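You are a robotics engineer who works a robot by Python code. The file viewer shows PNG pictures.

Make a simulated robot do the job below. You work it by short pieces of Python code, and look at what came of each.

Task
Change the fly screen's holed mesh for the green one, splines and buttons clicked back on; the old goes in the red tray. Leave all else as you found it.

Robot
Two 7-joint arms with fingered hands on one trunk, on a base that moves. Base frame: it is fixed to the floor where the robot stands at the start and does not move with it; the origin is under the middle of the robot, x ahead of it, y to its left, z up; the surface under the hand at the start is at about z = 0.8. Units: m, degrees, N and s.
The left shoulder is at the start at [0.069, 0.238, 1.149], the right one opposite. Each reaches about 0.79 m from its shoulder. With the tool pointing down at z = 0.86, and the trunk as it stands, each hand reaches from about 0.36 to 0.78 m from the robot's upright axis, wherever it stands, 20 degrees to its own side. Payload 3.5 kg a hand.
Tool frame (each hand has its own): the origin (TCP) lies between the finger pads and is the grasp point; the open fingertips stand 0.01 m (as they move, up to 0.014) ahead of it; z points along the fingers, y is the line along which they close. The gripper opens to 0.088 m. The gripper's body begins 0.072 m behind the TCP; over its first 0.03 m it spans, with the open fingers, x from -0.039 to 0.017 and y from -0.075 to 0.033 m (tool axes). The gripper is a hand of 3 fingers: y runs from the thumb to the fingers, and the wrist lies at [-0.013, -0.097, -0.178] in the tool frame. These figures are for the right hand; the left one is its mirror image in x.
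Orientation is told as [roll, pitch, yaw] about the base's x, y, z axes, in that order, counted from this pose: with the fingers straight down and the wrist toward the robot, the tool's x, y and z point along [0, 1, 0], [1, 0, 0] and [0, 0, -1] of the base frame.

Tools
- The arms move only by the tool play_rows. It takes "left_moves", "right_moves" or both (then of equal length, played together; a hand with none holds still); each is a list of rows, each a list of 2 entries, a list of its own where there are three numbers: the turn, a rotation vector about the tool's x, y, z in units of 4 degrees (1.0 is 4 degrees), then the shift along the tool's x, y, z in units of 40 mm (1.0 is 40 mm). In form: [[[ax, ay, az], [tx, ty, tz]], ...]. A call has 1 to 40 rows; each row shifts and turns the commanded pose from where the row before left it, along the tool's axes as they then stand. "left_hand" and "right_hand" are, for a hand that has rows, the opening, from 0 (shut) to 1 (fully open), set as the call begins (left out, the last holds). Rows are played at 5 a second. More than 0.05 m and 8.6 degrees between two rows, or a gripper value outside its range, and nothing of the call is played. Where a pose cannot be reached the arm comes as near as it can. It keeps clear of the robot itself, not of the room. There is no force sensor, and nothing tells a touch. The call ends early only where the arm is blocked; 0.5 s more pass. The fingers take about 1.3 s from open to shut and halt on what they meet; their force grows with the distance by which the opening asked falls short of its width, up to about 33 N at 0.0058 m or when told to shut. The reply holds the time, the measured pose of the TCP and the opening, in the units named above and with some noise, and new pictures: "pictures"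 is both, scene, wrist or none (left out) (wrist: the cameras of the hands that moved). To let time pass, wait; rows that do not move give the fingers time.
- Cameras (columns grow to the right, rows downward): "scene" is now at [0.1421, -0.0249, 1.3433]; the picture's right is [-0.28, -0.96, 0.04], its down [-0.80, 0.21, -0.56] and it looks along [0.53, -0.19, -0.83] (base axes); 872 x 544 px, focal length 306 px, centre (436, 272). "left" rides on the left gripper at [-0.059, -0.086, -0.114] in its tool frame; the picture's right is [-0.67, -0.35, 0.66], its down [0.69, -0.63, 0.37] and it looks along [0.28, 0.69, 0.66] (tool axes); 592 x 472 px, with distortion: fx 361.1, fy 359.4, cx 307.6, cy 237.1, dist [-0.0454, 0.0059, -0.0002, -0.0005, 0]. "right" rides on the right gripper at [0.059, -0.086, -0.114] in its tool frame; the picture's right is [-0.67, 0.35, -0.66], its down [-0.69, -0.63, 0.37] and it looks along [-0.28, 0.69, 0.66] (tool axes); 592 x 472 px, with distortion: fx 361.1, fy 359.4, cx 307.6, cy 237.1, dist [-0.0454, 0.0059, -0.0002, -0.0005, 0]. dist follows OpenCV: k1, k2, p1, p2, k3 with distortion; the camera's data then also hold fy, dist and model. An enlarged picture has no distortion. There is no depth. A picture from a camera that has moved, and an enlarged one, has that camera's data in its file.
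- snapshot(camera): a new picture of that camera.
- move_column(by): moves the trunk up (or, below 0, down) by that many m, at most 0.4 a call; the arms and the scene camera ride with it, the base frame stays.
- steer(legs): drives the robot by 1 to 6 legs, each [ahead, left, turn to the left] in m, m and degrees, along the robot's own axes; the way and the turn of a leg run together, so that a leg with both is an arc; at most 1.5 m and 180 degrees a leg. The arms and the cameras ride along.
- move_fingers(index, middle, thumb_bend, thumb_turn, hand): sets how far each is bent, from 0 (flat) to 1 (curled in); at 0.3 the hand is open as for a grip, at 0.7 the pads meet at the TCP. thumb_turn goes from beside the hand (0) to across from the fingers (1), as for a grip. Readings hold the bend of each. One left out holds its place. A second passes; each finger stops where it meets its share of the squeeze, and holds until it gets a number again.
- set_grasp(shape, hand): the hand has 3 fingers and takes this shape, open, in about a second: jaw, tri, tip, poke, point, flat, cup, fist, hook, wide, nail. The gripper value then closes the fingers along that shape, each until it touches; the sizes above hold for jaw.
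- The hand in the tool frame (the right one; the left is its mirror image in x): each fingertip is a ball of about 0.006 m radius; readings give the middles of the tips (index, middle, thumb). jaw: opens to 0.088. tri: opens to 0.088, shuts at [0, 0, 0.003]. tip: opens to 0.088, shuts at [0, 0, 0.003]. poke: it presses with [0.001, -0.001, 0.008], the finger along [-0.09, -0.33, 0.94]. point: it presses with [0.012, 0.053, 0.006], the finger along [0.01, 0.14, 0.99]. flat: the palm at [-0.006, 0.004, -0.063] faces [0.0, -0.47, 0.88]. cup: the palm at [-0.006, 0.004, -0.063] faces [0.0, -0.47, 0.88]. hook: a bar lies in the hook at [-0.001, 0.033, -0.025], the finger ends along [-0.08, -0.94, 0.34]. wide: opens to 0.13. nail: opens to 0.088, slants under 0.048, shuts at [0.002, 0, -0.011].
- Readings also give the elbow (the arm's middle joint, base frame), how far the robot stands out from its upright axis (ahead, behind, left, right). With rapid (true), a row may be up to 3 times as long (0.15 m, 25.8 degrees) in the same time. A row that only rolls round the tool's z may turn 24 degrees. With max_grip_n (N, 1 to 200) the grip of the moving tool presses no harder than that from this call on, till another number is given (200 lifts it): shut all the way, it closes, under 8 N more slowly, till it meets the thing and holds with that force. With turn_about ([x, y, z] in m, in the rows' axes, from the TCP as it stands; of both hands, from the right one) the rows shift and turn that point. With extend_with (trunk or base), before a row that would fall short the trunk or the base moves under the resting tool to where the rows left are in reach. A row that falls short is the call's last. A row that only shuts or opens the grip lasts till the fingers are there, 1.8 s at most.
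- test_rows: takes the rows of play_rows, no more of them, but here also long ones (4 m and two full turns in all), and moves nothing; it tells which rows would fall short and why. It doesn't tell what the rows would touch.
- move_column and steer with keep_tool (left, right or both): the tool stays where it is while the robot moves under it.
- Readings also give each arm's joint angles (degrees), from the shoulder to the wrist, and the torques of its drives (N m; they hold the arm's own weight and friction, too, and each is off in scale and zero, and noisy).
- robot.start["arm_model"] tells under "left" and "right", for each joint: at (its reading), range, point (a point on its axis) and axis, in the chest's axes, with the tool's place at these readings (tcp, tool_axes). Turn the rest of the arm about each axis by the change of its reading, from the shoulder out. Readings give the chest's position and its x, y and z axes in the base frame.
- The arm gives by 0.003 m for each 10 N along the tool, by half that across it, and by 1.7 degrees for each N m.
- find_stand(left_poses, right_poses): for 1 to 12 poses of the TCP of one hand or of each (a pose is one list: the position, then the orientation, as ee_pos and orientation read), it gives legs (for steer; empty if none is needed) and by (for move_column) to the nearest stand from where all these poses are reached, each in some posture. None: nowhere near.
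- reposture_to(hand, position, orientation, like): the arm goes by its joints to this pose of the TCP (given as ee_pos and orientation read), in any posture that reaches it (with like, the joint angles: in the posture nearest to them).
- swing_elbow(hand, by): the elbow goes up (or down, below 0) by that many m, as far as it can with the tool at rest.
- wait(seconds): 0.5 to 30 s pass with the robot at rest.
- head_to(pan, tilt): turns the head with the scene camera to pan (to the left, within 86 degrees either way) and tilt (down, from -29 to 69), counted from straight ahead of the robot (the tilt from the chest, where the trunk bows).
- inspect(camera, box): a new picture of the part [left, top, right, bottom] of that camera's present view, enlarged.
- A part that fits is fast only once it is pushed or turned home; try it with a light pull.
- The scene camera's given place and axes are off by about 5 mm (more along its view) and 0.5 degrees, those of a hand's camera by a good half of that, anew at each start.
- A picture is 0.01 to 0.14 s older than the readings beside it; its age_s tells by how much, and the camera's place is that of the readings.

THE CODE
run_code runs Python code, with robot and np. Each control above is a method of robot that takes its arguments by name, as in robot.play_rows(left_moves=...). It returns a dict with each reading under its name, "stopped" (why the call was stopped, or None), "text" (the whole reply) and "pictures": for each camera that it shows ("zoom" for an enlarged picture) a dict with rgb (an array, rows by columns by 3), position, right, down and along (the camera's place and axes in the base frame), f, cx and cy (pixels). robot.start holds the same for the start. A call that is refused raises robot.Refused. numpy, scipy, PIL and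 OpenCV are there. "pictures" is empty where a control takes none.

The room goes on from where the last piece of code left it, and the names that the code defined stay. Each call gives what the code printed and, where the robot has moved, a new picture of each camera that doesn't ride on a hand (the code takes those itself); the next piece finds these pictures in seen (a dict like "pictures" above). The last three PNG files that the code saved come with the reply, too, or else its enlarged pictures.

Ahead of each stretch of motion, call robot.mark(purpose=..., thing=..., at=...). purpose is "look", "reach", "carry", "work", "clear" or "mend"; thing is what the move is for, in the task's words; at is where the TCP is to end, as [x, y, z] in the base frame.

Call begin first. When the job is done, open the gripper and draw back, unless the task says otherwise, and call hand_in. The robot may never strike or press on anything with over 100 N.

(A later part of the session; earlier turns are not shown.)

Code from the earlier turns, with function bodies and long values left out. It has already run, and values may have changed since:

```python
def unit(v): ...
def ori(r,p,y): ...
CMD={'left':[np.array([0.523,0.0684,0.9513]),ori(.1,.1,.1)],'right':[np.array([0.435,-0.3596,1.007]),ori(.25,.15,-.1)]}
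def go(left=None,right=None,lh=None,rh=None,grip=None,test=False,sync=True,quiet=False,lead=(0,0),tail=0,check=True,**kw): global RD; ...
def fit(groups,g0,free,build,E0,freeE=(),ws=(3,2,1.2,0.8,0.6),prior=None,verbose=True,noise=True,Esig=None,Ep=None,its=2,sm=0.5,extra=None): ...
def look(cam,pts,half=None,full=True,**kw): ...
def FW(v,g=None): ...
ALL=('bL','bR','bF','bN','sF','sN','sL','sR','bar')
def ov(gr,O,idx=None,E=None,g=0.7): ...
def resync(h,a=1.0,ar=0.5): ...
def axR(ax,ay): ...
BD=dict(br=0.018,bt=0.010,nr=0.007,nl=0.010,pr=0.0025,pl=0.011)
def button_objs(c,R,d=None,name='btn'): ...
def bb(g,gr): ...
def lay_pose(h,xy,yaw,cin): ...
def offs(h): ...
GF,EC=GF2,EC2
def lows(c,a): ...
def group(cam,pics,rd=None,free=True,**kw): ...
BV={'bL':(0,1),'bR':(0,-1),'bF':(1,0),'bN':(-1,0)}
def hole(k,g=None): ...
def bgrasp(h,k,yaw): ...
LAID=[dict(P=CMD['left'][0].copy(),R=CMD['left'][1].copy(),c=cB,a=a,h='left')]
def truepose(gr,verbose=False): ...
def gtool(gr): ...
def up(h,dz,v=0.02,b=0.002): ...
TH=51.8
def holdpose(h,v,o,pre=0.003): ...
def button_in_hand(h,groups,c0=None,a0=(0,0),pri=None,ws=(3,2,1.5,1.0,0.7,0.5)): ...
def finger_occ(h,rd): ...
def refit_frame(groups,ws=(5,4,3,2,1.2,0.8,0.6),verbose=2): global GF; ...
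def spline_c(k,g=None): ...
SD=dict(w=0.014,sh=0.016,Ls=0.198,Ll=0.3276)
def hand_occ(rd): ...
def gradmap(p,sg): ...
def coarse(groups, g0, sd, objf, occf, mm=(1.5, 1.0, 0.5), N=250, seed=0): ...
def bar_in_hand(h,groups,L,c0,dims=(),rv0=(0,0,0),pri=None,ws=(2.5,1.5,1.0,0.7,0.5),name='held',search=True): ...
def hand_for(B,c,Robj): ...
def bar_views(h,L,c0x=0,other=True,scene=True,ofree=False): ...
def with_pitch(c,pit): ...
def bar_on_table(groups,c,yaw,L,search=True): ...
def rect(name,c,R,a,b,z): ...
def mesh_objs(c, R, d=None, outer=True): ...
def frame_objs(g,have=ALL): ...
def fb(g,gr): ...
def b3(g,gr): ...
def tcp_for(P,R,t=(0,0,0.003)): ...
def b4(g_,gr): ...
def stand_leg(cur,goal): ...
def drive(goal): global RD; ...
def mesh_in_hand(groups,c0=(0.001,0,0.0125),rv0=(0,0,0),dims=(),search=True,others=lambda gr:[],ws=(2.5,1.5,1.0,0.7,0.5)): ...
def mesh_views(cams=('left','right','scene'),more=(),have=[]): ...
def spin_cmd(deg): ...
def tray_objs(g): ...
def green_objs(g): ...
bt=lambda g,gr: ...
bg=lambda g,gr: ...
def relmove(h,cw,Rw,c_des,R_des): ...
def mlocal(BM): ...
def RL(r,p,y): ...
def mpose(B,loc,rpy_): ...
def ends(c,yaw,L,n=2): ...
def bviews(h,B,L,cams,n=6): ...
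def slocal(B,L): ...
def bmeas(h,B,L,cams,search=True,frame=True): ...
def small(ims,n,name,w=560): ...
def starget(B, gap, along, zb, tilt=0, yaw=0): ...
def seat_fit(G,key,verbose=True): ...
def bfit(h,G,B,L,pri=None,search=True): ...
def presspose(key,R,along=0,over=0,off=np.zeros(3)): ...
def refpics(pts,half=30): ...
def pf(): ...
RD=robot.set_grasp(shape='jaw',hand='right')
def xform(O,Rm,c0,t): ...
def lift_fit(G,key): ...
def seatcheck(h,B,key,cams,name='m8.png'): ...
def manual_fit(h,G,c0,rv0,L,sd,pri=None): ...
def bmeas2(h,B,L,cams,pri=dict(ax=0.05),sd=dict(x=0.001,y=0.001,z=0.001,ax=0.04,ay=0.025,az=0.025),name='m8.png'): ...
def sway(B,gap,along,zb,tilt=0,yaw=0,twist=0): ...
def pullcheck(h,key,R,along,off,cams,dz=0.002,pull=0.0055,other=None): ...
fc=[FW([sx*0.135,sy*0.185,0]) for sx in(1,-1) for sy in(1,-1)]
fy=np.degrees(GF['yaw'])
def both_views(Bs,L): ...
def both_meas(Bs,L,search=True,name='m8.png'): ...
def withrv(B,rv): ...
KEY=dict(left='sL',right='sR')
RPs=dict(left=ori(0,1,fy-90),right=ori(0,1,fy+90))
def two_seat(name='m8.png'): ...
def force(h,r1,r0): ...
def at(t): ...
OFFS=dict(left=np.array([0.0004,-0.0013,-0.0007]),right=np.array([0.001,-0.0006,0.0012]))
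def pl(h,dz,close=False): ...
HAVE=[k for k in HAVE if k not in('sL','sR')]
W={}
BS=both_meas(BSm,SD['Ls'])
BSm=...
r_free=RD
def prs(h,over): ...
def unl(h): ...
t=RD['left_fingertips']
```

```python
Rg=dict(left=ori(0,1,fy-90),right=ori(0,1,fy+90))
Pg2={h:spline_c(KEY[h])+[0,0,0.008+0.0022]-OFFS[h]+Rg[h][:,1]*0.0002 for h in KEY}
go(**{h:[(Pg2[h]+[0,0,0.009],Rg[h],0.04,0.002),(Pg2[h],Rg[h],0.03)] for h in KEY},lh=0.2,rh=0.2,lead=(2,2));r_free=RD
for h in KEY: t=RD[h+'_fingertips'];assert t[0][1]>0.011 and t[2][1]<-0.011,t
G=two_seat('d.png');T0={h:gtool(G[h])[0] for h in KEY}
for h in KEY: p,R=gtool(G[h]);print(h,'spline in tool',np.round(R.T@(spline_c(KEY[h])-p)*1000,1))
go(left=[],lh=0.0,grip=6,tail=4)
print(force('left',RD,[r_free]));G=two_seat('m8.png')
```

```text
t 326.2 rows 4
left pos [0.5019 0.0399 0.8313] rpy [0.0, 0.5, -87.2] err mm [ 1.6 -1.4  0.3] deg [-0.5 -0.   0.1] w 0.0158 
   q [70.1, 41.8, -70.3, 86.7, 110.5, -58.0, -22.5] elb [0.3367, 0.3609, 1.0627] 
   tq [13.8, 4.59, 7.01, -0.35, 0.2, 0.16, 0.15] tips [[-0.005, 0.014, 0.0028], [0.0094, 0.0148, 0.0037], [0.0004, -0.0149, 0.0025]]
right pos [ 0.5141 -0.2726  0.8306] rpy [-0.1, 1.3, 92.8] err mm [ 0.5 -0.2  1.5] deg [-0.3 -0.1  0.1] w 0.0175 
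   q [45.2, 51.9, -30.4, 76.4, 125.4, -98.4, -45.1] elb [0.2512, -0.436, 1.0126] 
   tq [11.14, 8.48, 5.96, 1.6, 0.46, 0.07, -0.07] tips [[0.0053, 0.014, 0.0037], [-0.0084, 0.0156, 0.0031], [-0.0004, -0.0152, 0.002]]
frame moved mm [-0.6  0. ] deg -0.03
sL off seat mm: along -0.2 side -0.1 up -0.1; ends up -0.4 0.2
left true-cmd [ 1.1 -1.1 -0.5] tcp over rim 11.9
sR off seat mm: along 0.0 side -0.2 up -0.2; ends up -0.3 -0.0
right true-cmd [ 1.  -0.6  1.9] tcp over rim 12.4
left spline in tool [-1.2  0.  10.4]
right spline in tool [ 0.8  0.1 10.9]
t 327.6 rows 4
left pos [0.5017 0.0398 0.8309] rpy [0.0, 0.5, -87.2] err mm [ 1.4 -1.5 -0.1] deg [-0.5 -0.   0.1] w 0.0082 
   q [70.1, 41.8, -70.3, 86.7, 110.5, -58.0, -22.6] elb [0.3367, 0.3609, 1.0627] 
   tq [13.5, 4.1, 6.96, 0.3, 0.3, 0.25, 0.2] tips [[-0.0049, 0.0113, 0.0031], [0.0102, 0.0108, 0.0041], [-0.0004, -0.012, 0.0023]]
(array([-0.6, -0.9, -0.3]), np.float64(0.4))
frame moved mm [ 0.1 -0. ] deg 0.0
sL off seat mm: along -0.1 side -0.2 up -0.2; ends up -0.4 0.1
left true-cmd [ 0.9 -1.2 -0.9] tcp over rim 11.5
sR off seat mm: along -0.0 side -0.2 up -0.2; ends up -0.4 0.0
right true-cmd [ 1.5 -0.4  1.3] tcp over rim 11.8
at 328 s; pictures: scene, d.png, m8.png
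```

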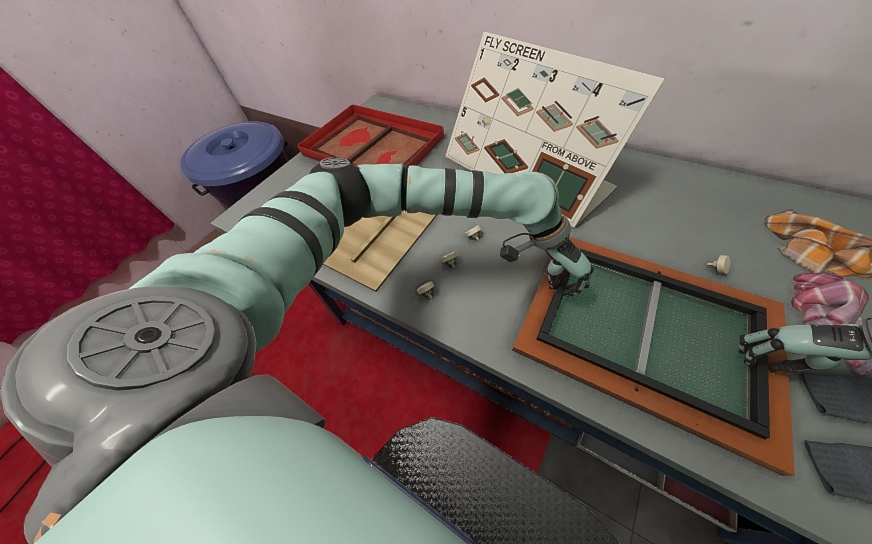

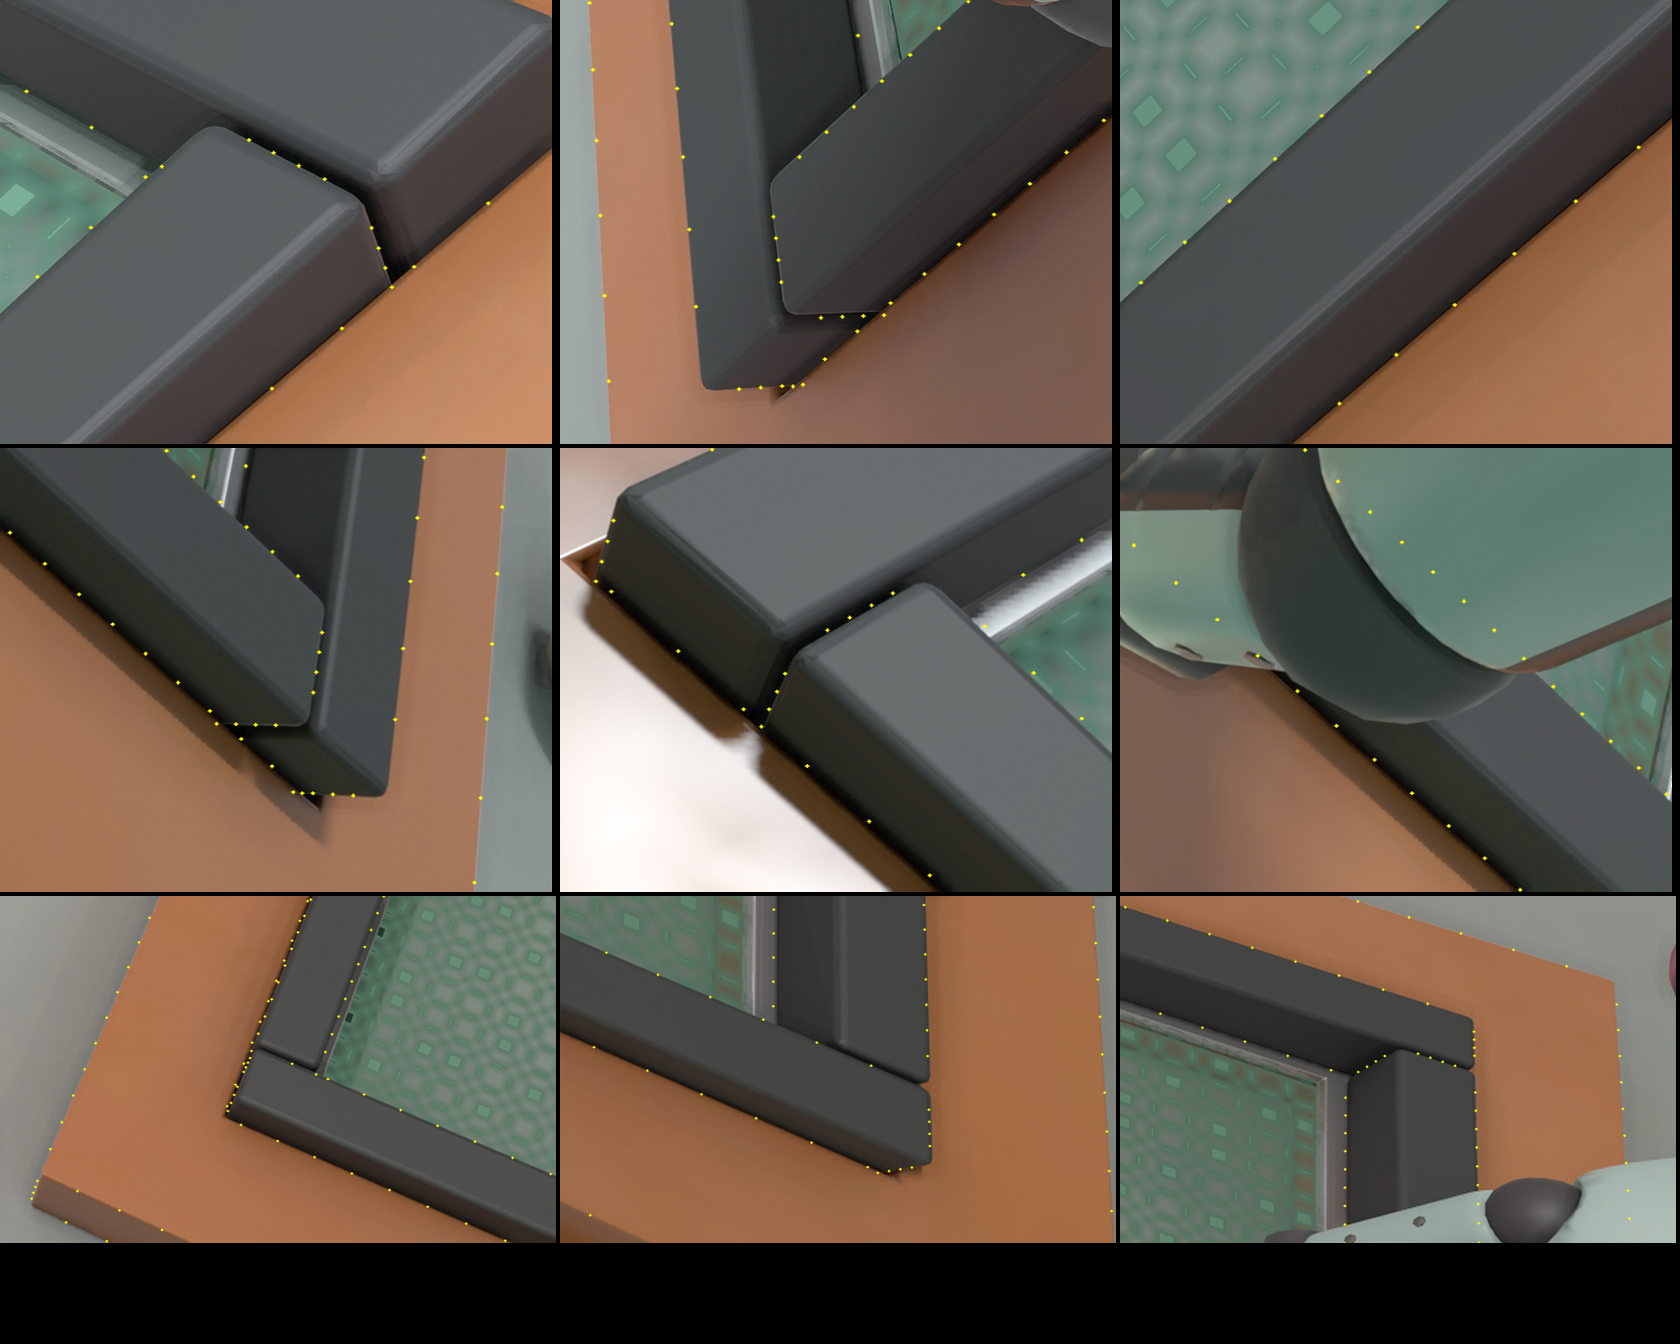

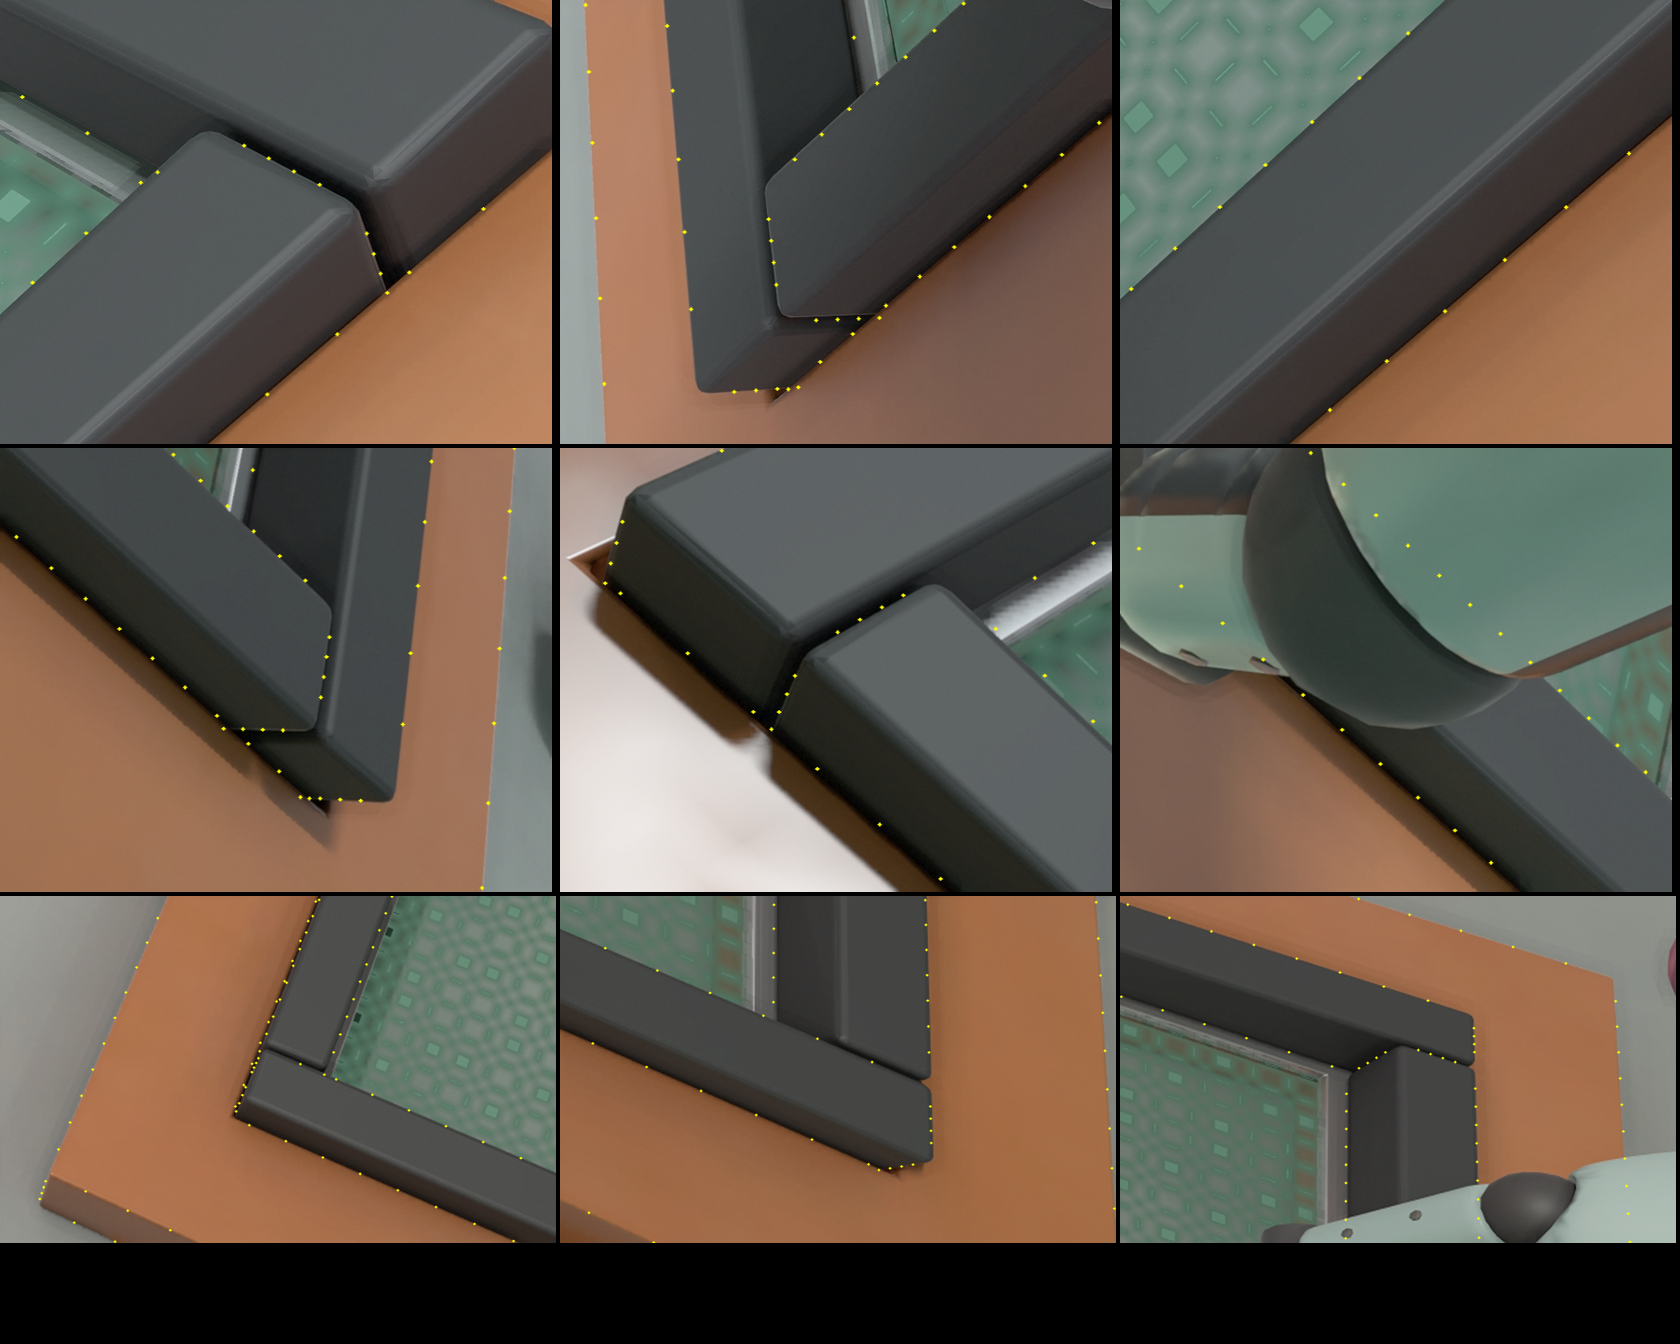

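```python
T0={h:gtool(G[h])[0] for h in KEY};r_g=RD
go(left=[(Pg2['left']+[0,0,0.0016],Rg['left'],0.005)])
print(force('left',RD,[r_free,r_g]));G=two_seat('m8.png');print('hand rose',(gtool(G['left'])[0]-T0['left'])*1000)
```

```text
t 328.2 rows 2
left pos [0.5015 0.0398 0.8315] rpy [0.0, 0.5, -87.2] err mm [ 1.2 -1.5 -1.1] deg [-0.5 -0.   0.1] w 0.0081 
   q [70.2, 41.9, -70.3, 86.9, 110.5, -58.0, -22.4] elb [0.3367, 0.3609, 1.0627] 
   tq [14.39, 4.67, 7.77, 0.5, 0.33, 0.53, 0.2] tips [[-0.0049, 0.0113, 0.0031], [0.0102, 0.0108, 0.0041], [-0.0004, -0.012, 0.0023]]
(array([ 0.4, -0.6,  1.9]), np.float64(2.5))
frame moved mm [-0. -0.] deg -0.0
sL off seat mm: along -0.2 side -0.2 up -0.2; ends up -0.4 0.1
left true-cmd [ 0.7 -1.2 -2. ] tcp over rim 12.0
sR off seat mm: along -0.0 side -0.1 up -0.1; ends up -0.3 0.0
right true-cmd [ 1.7 -0.3  1.1] tcp over rim 11.6
hand rose [-0.1469  0.0129  0.5485]
at 328 s; pictures: scene, m8.png
```

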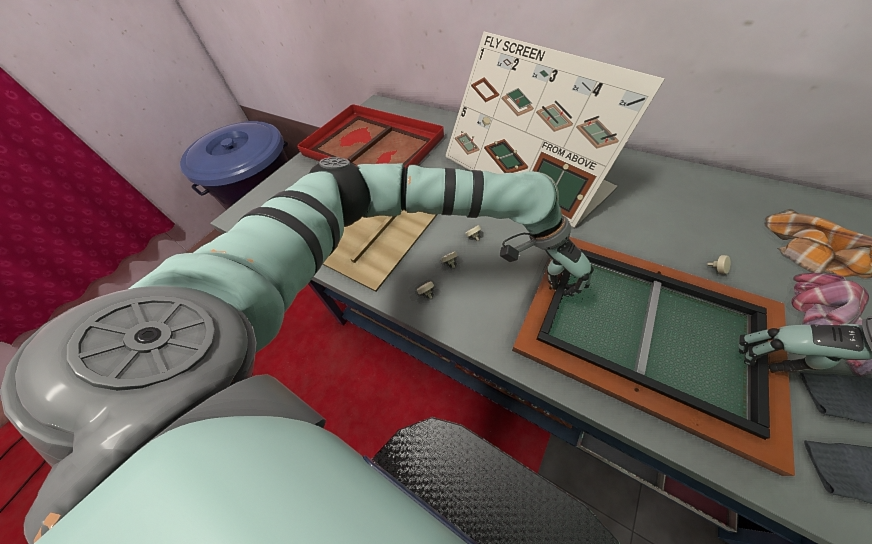

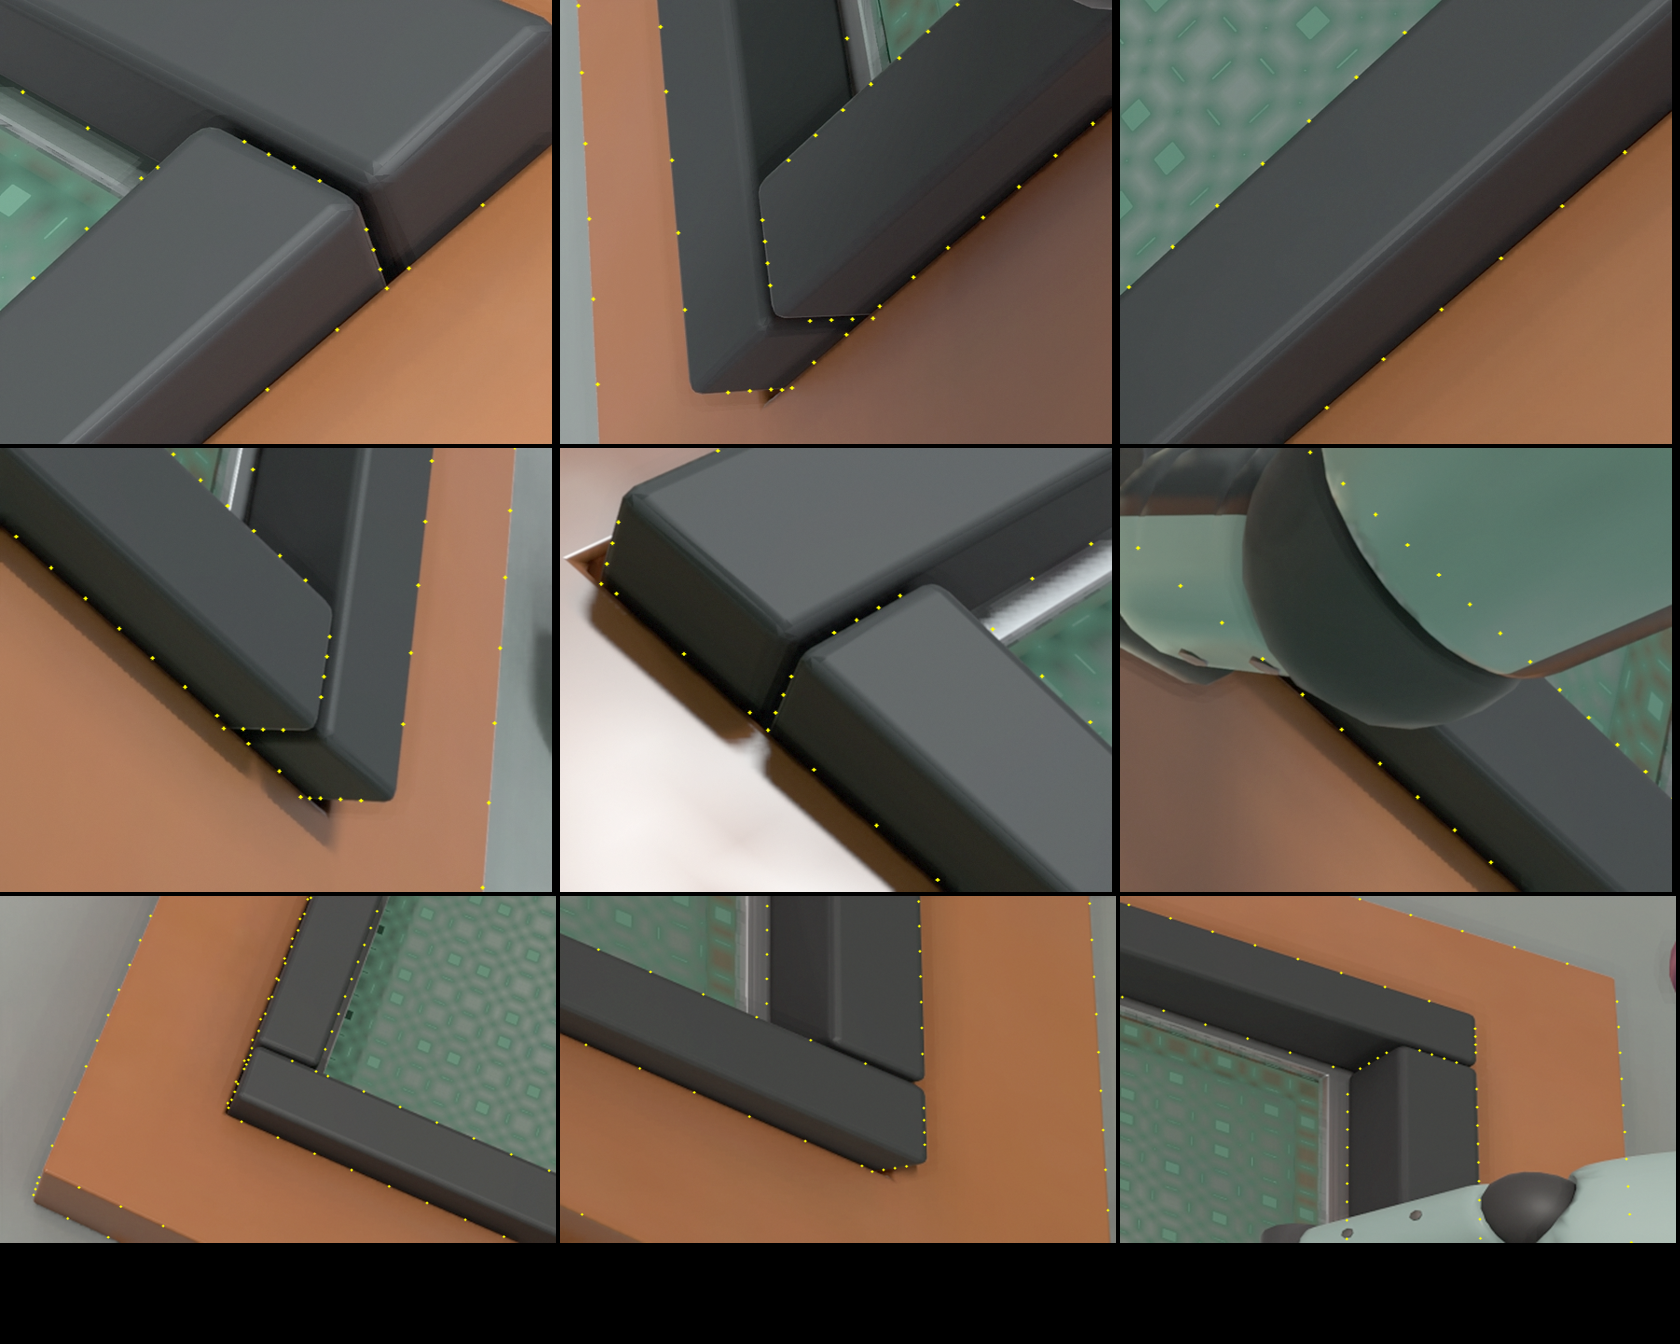

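```python
go(left=[(Pg2['left']+[0,0,0.0002],Rg['left'],0.007)],right=[],rh=0.0,grip=6,tail=3)
G=two_seat('d.png');T0={h:gtool(G[h])[0] for h in KEY};r_g=RD
go(left=[],right=[(Pg2['right']+[0,0,0.0016],Rg['right'],0.005)],lh=0.22)
print(force('right',RD,[r_free,r_g]));G=two_seat('m8.png');print('hand rose',(gtool(G['right'])[0]-T0['right'])*1000)
```

```text
t 329.9 rows 5
left pos [0.5    0.0398 0.8308] rpy [0.0, 0.5, -87.2] err mm [-0.3 -1.5 -0.4] deg [-0.5 -0.   0.1] w 0.0081 
   q [70.1, 41.9, -70.3, 87.0, 110.4, -58.0, -22.4] elb [0.3367, 0.3609, 1.0627] 
   tq [14.1, 4.2, 7.31, 0.26, 0.36, 0.43, 0.23] tips [[-0.0049, 0.0113, 0.0031], [0.0102, 0.0108, 0.0041], [-0.0004, -0.012, 0.0023]]
right pos [ 0.5156 -0.2718  0.831 ] rpy [-0.1, 1.3, 92.7] err mm [2.  0.6 1.9] deg [-0.3 -0.1 -0. ] w 0.01 
   q [45.3, 51.8, -30.4, 76.2, 125.3, -98.4, -45.2] elb [0.2506, -0.4358, 1.0129] 
   tq [10.41, 9.07, 5.79, 1.53, 0.36, -0.11, -0.04] tips [[0.0062, 0.0098, 0.0039], [-0.0096, 0.0109, 0.0031], [0.0003, -0.0132, 0.0023]]
frame moved mm [-0.2 -0.1] deg 0.03
sL off seat mm: along -0.1 side -0.2 up -0.2; ends up -0.5 0.1
left true-cmd [ 0.5 -1.3 -0.8] tcp over rim 11.8
sR off seat mm: along -0.0 side -0.1 up -0.1; ends up -0.3 0.1
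right true-cmd [ 1.6 -0.2  1.2] tcp over rim 11.7
t 331.4 rows 2
left pos [0.5008 0.0393 0.8314] rpy [0.0, 0.5, -87.2] err mm [ 0.5 -2.   0.2] deg [-0.5 -0.   0.1] w 0.02 
   q [70.2, 41.9, -70.3, 87.1, 110.4, -58.0, -22.2] elb [0.3367, 0.3609, 1.0627] 
   tq [13.33, 4.96, 6.42, -0.25, 0.18, 0.19, 0.2] tips [[-0.0061, 0.0143, 0.003], [0.0097, 0.0165, 0.0022], [-0.0003, -0.0156, 0.0026]]
right pos [ 0.5153 -0.272   0.8315] rpy [-0.1, 1.3, 92.7] err mm [1.7 0.4 0.8] deg [-0.3 -0.1 -0. ] w 0.0099 
   q [45.3, 51.9, -30.4, 76.4, 125.4, -98.4, -45.0] elb [0.2506, -0.4358, 1.0129] 
   tq [11.85, 10.18, 6.67, 2.32, 0.63, -0.02, 0.04] tips [[0.0062, 0.0098, 0.0039], [-0.0096, 0.0109, 0.0031], [0.0003, -0.0132, 0.0023]]
(array([-1.3, -1.2,  4.1]), np.float64(2.6))
frame moved mm [0.  0.1] deg -0.06
sL off seat mm: along -0.1 side -0.2 up -0.2; ends up -0.5 0.1
left true-cmd [ 0.5 -1.7 -0. ] tcp over rim 12.5
sR off seat mm: along -0.0 side -0.1 up -0.1; ends up -0.4 0.1
right true-cmd [ 1.5 -0.2  0.1] tcp over rim 12.2
hand rose [-0.0688 -0.016   0.5609]
at 331 s; pictures: scene, d.png, m8.png
```

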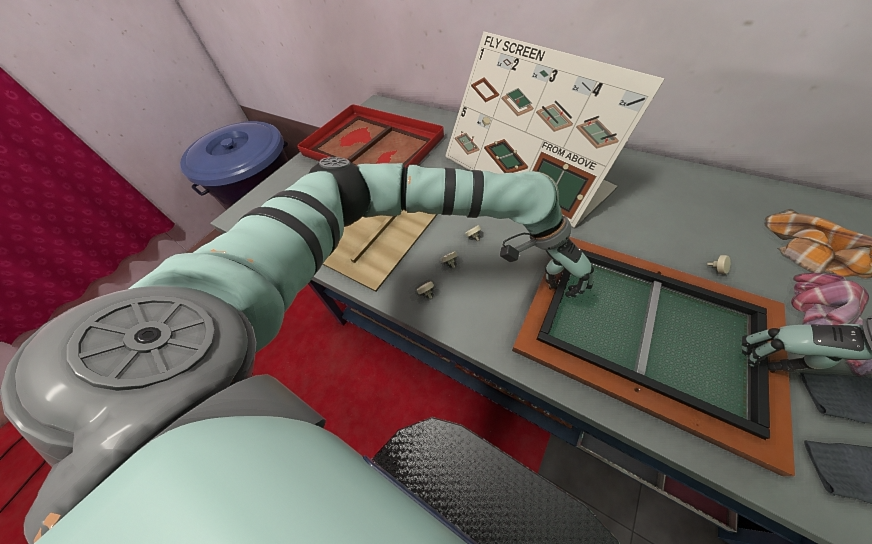

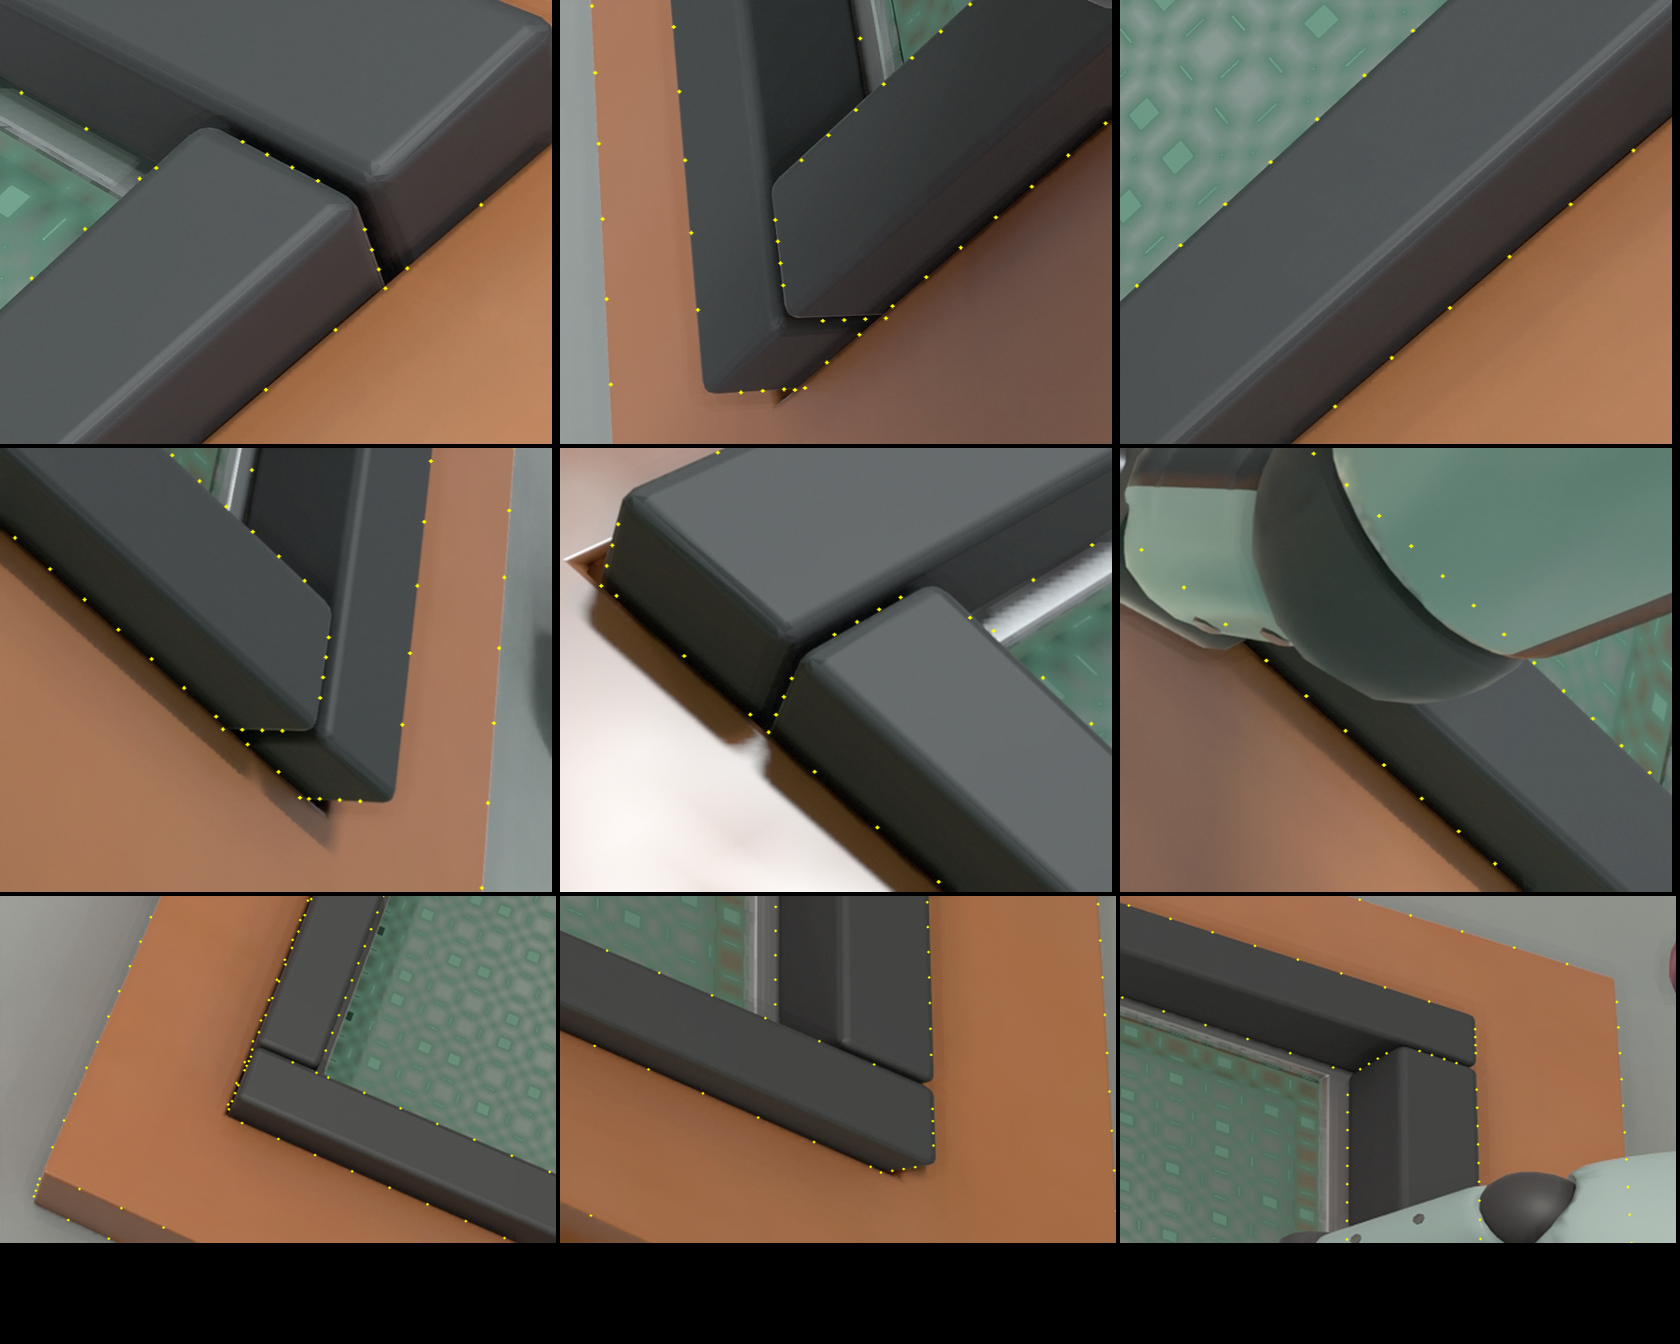

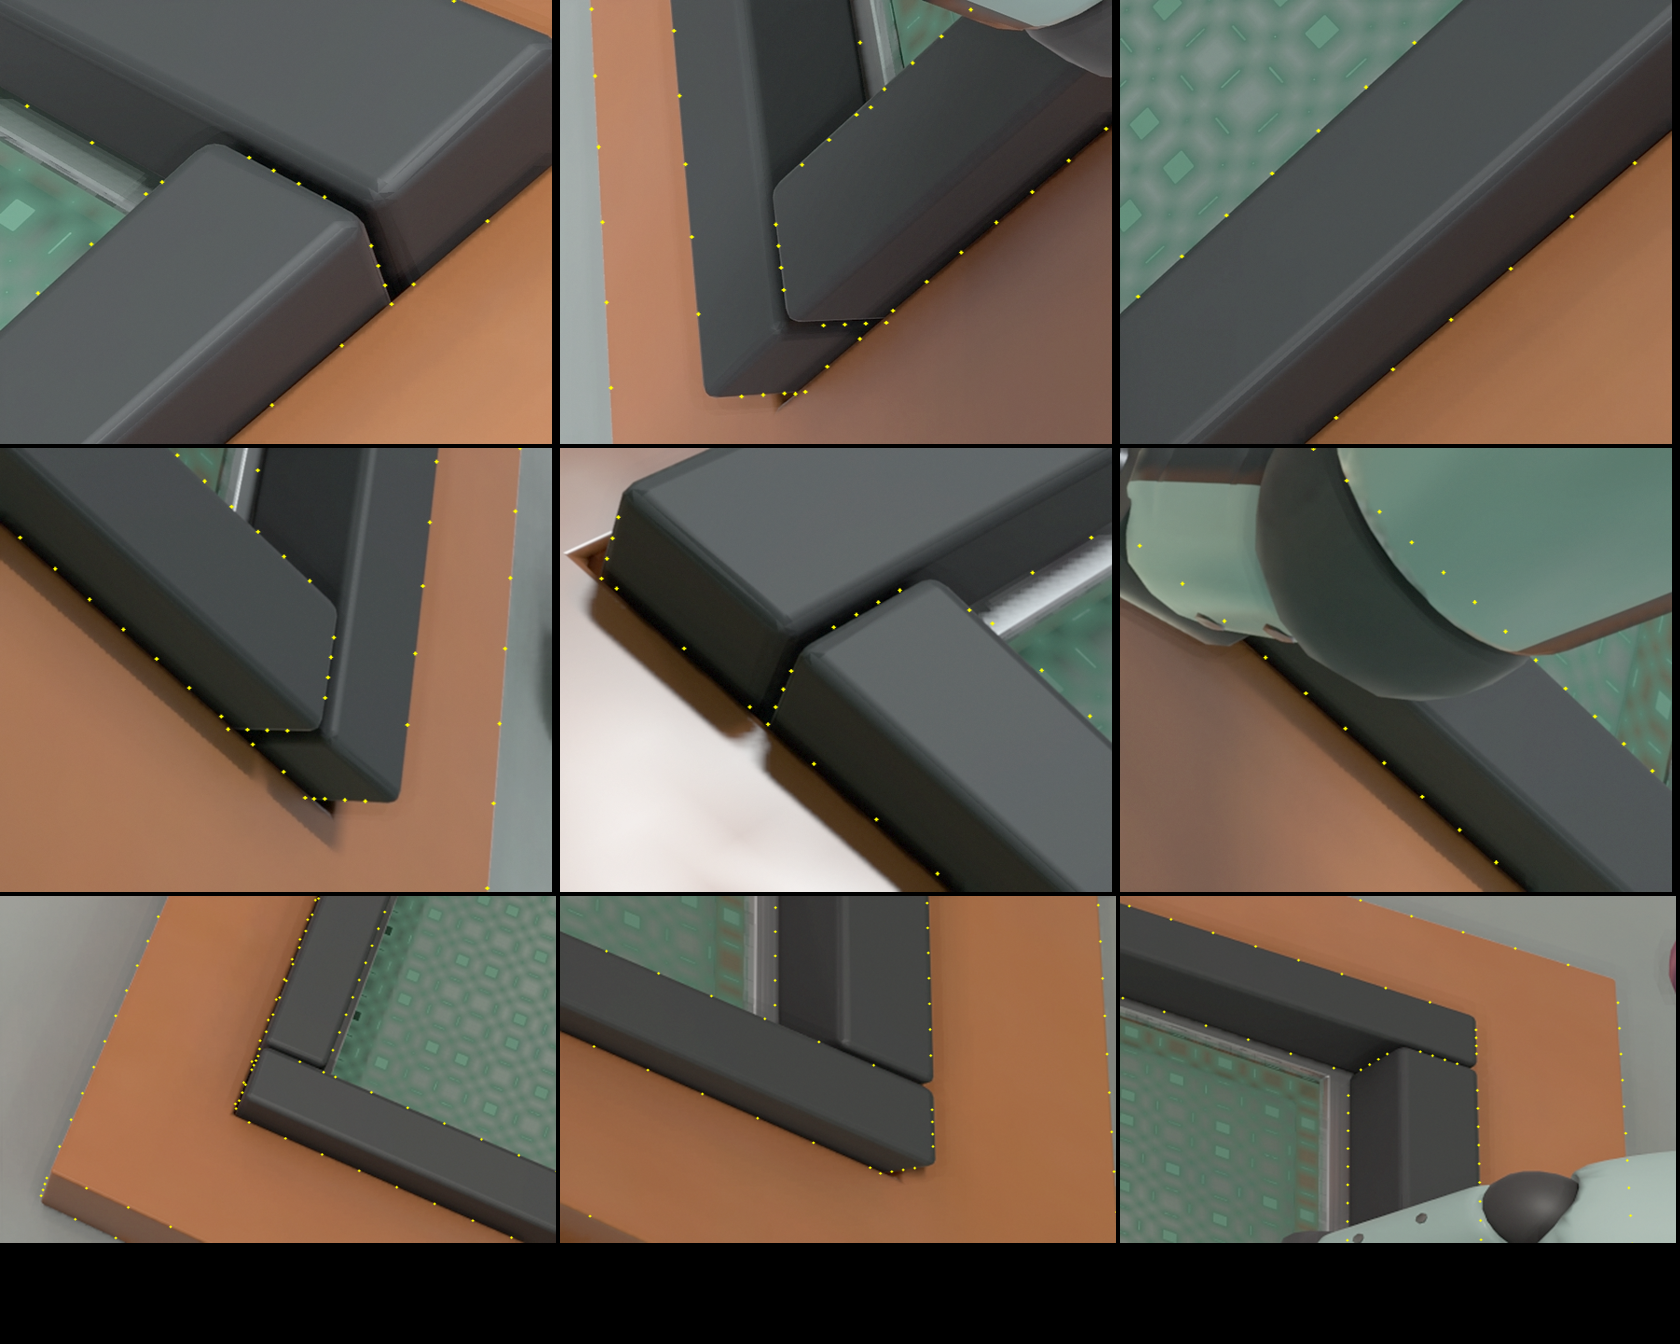

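```python
print(BD, EC, OFFS, TH, BV)
gs=look('scene',[L['c'] for L in LAID],half=50,have=HAVE[:]+['sL','sR'])
from PIL import Image
Image.fromarray(gs['pics'][0]['rgb']).save('scene_now.png')
print(len(gs['pics']))
```

```text
{'br': 0.018, 'bt': 0.01, 'nr': 0.0068, 'nl': 0.0098, 'pr': 0.0026, 'pl': 0.01} [[ 0.0005  0.0012 -0.0011 -0.0016 -0.0053  0.0052]
 [-0.0013 -0.0015  0.008   0.0004 -0.0074 -0.0025]
 [-0.0011 -0.0002 -0.0029  0.0013  0.0041  0.0049]] {'left': array([ 0.0004, -0.0013, -0.0007]), 'right': array([ 0.001 , -0.0006,  0.0012])} 51.8 {'bL': (0, 1), 'bR': (0, -1), 'bF': (1, 0), 'bN': (-1, 0)}
5
at 331 s; pictures: scene_now.png
```

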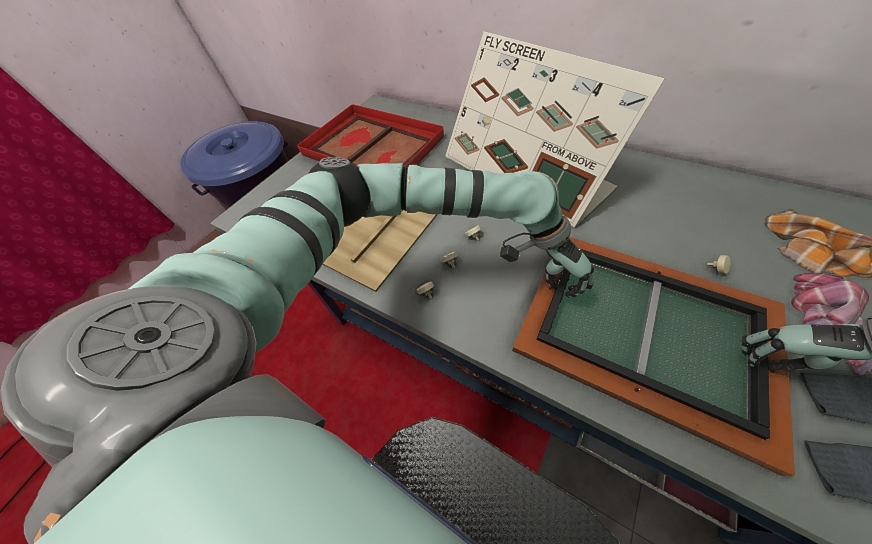

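```python
def lying(g):
    th=np.radians(TH);a=np.array([np.sin(th)*np.cos(g['az']),np.sin(th)*np.sin(g['az']),np.cos(th)])
    c=np.array([g['x'],g['y'],g['z']])
    xx=unit(np.cross([0,0,1.],a));return c,np.column_stack([xx,np.cross(a,xx),a])
def fit_lying(groups,L,ws=(4,3,2,1.2,0.8,0.6),pri=None,verbose=True):
    g0=dict(x=L['c'][0],y=L['c'][1],z=0.8162,az=np.arctan2(L['a'][1],L['a'][0]))
    def b(g,gr): return frame_objs(GF,gr.get('have',ALL))+button_objs(*lying(g))+(hand_occ(gr['rd']) if gr['cam']=='scene' else finger_occ(gr['cam'],gr['rd']))
    pr=dict(x=0.004,y=0.004,z=0.0003,az=0.15);pr.update(pri or {})
    g,_=fit(groups,g0,['x','y','z','az'],b,EC,ws=ws,prior=pr,verbose=verbose)
    c,Rb=lying(g);return c,Rb[:,2],g,b
gs=look('scene',[L['c'] for L in LAID]+[hole(k) for k in ('bN','bF')]+list(fc),half=45,have=HAVE[:]+['sL','sR'])
ims=[];LF=[]
for i,L in enumerate(LAID):
    c,a,g,b=fit_lying([gs],L)
    print(i,c,a,np.degrees(g['az']),'was',L['c'],np.degrees(np.arctan2(L['a'][1],L['a'][0])))
    LF.append(dict(c=c,a=a,az=g['az']))
    ims+=ov(gs,b(g,gs),[i+1])
small(ims,2,'m.png',w=640)
```

```text
n [1149] med|e| [0.22]
x=0.3835(0.0003) y=0.2762(0.0003) z=0.8162(0.0003) az=1.1444(0.0111)
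0 [0.3835 0.2762 0.8162] [0.325  0.7155 0.6184] 65.5710587941613 was [0.3839 0.2756 0.816 ] 64.71898150379937
n [1336] med|e| [0.21]
x=0.4746(0.0003) y=0.2731(0.0002) z=0.8162(0.0003) az=1.0554(0.0089)
1 [0.4746 0.2731 0.8162] [0.3873 0.6838 0.6184] 60.469118381833724 was [0.4738 0.2737 0.816 ] 63.94815438681143
n [1283] med|e| [0.21]
x=0.5658(0.0004) y=0.2620(0.0002) z=0.8162(0.0003) az=1.1669(0.0093)
2 [0.5658 0.262  0.8162] [0.3088 0.7226 0.6184] 66.86115147305856 was [0.5654 0.2617 0.8162] 68.4818767178124
n [1134] med|e| [0.23]
x=0.7093(0.0004) y=-0.2122(0.0002) z=0.8162(0.0003) az=-1.7811(0.0112)
3 [ 0.7093 -0.2122  0.8162] [-0.1641 -0.7685  0.6184] -102.05206843440611 was [ 0.7105 -0.2122  0.8162] -99.99094140218799
at 331 s; pictures: m.png
```

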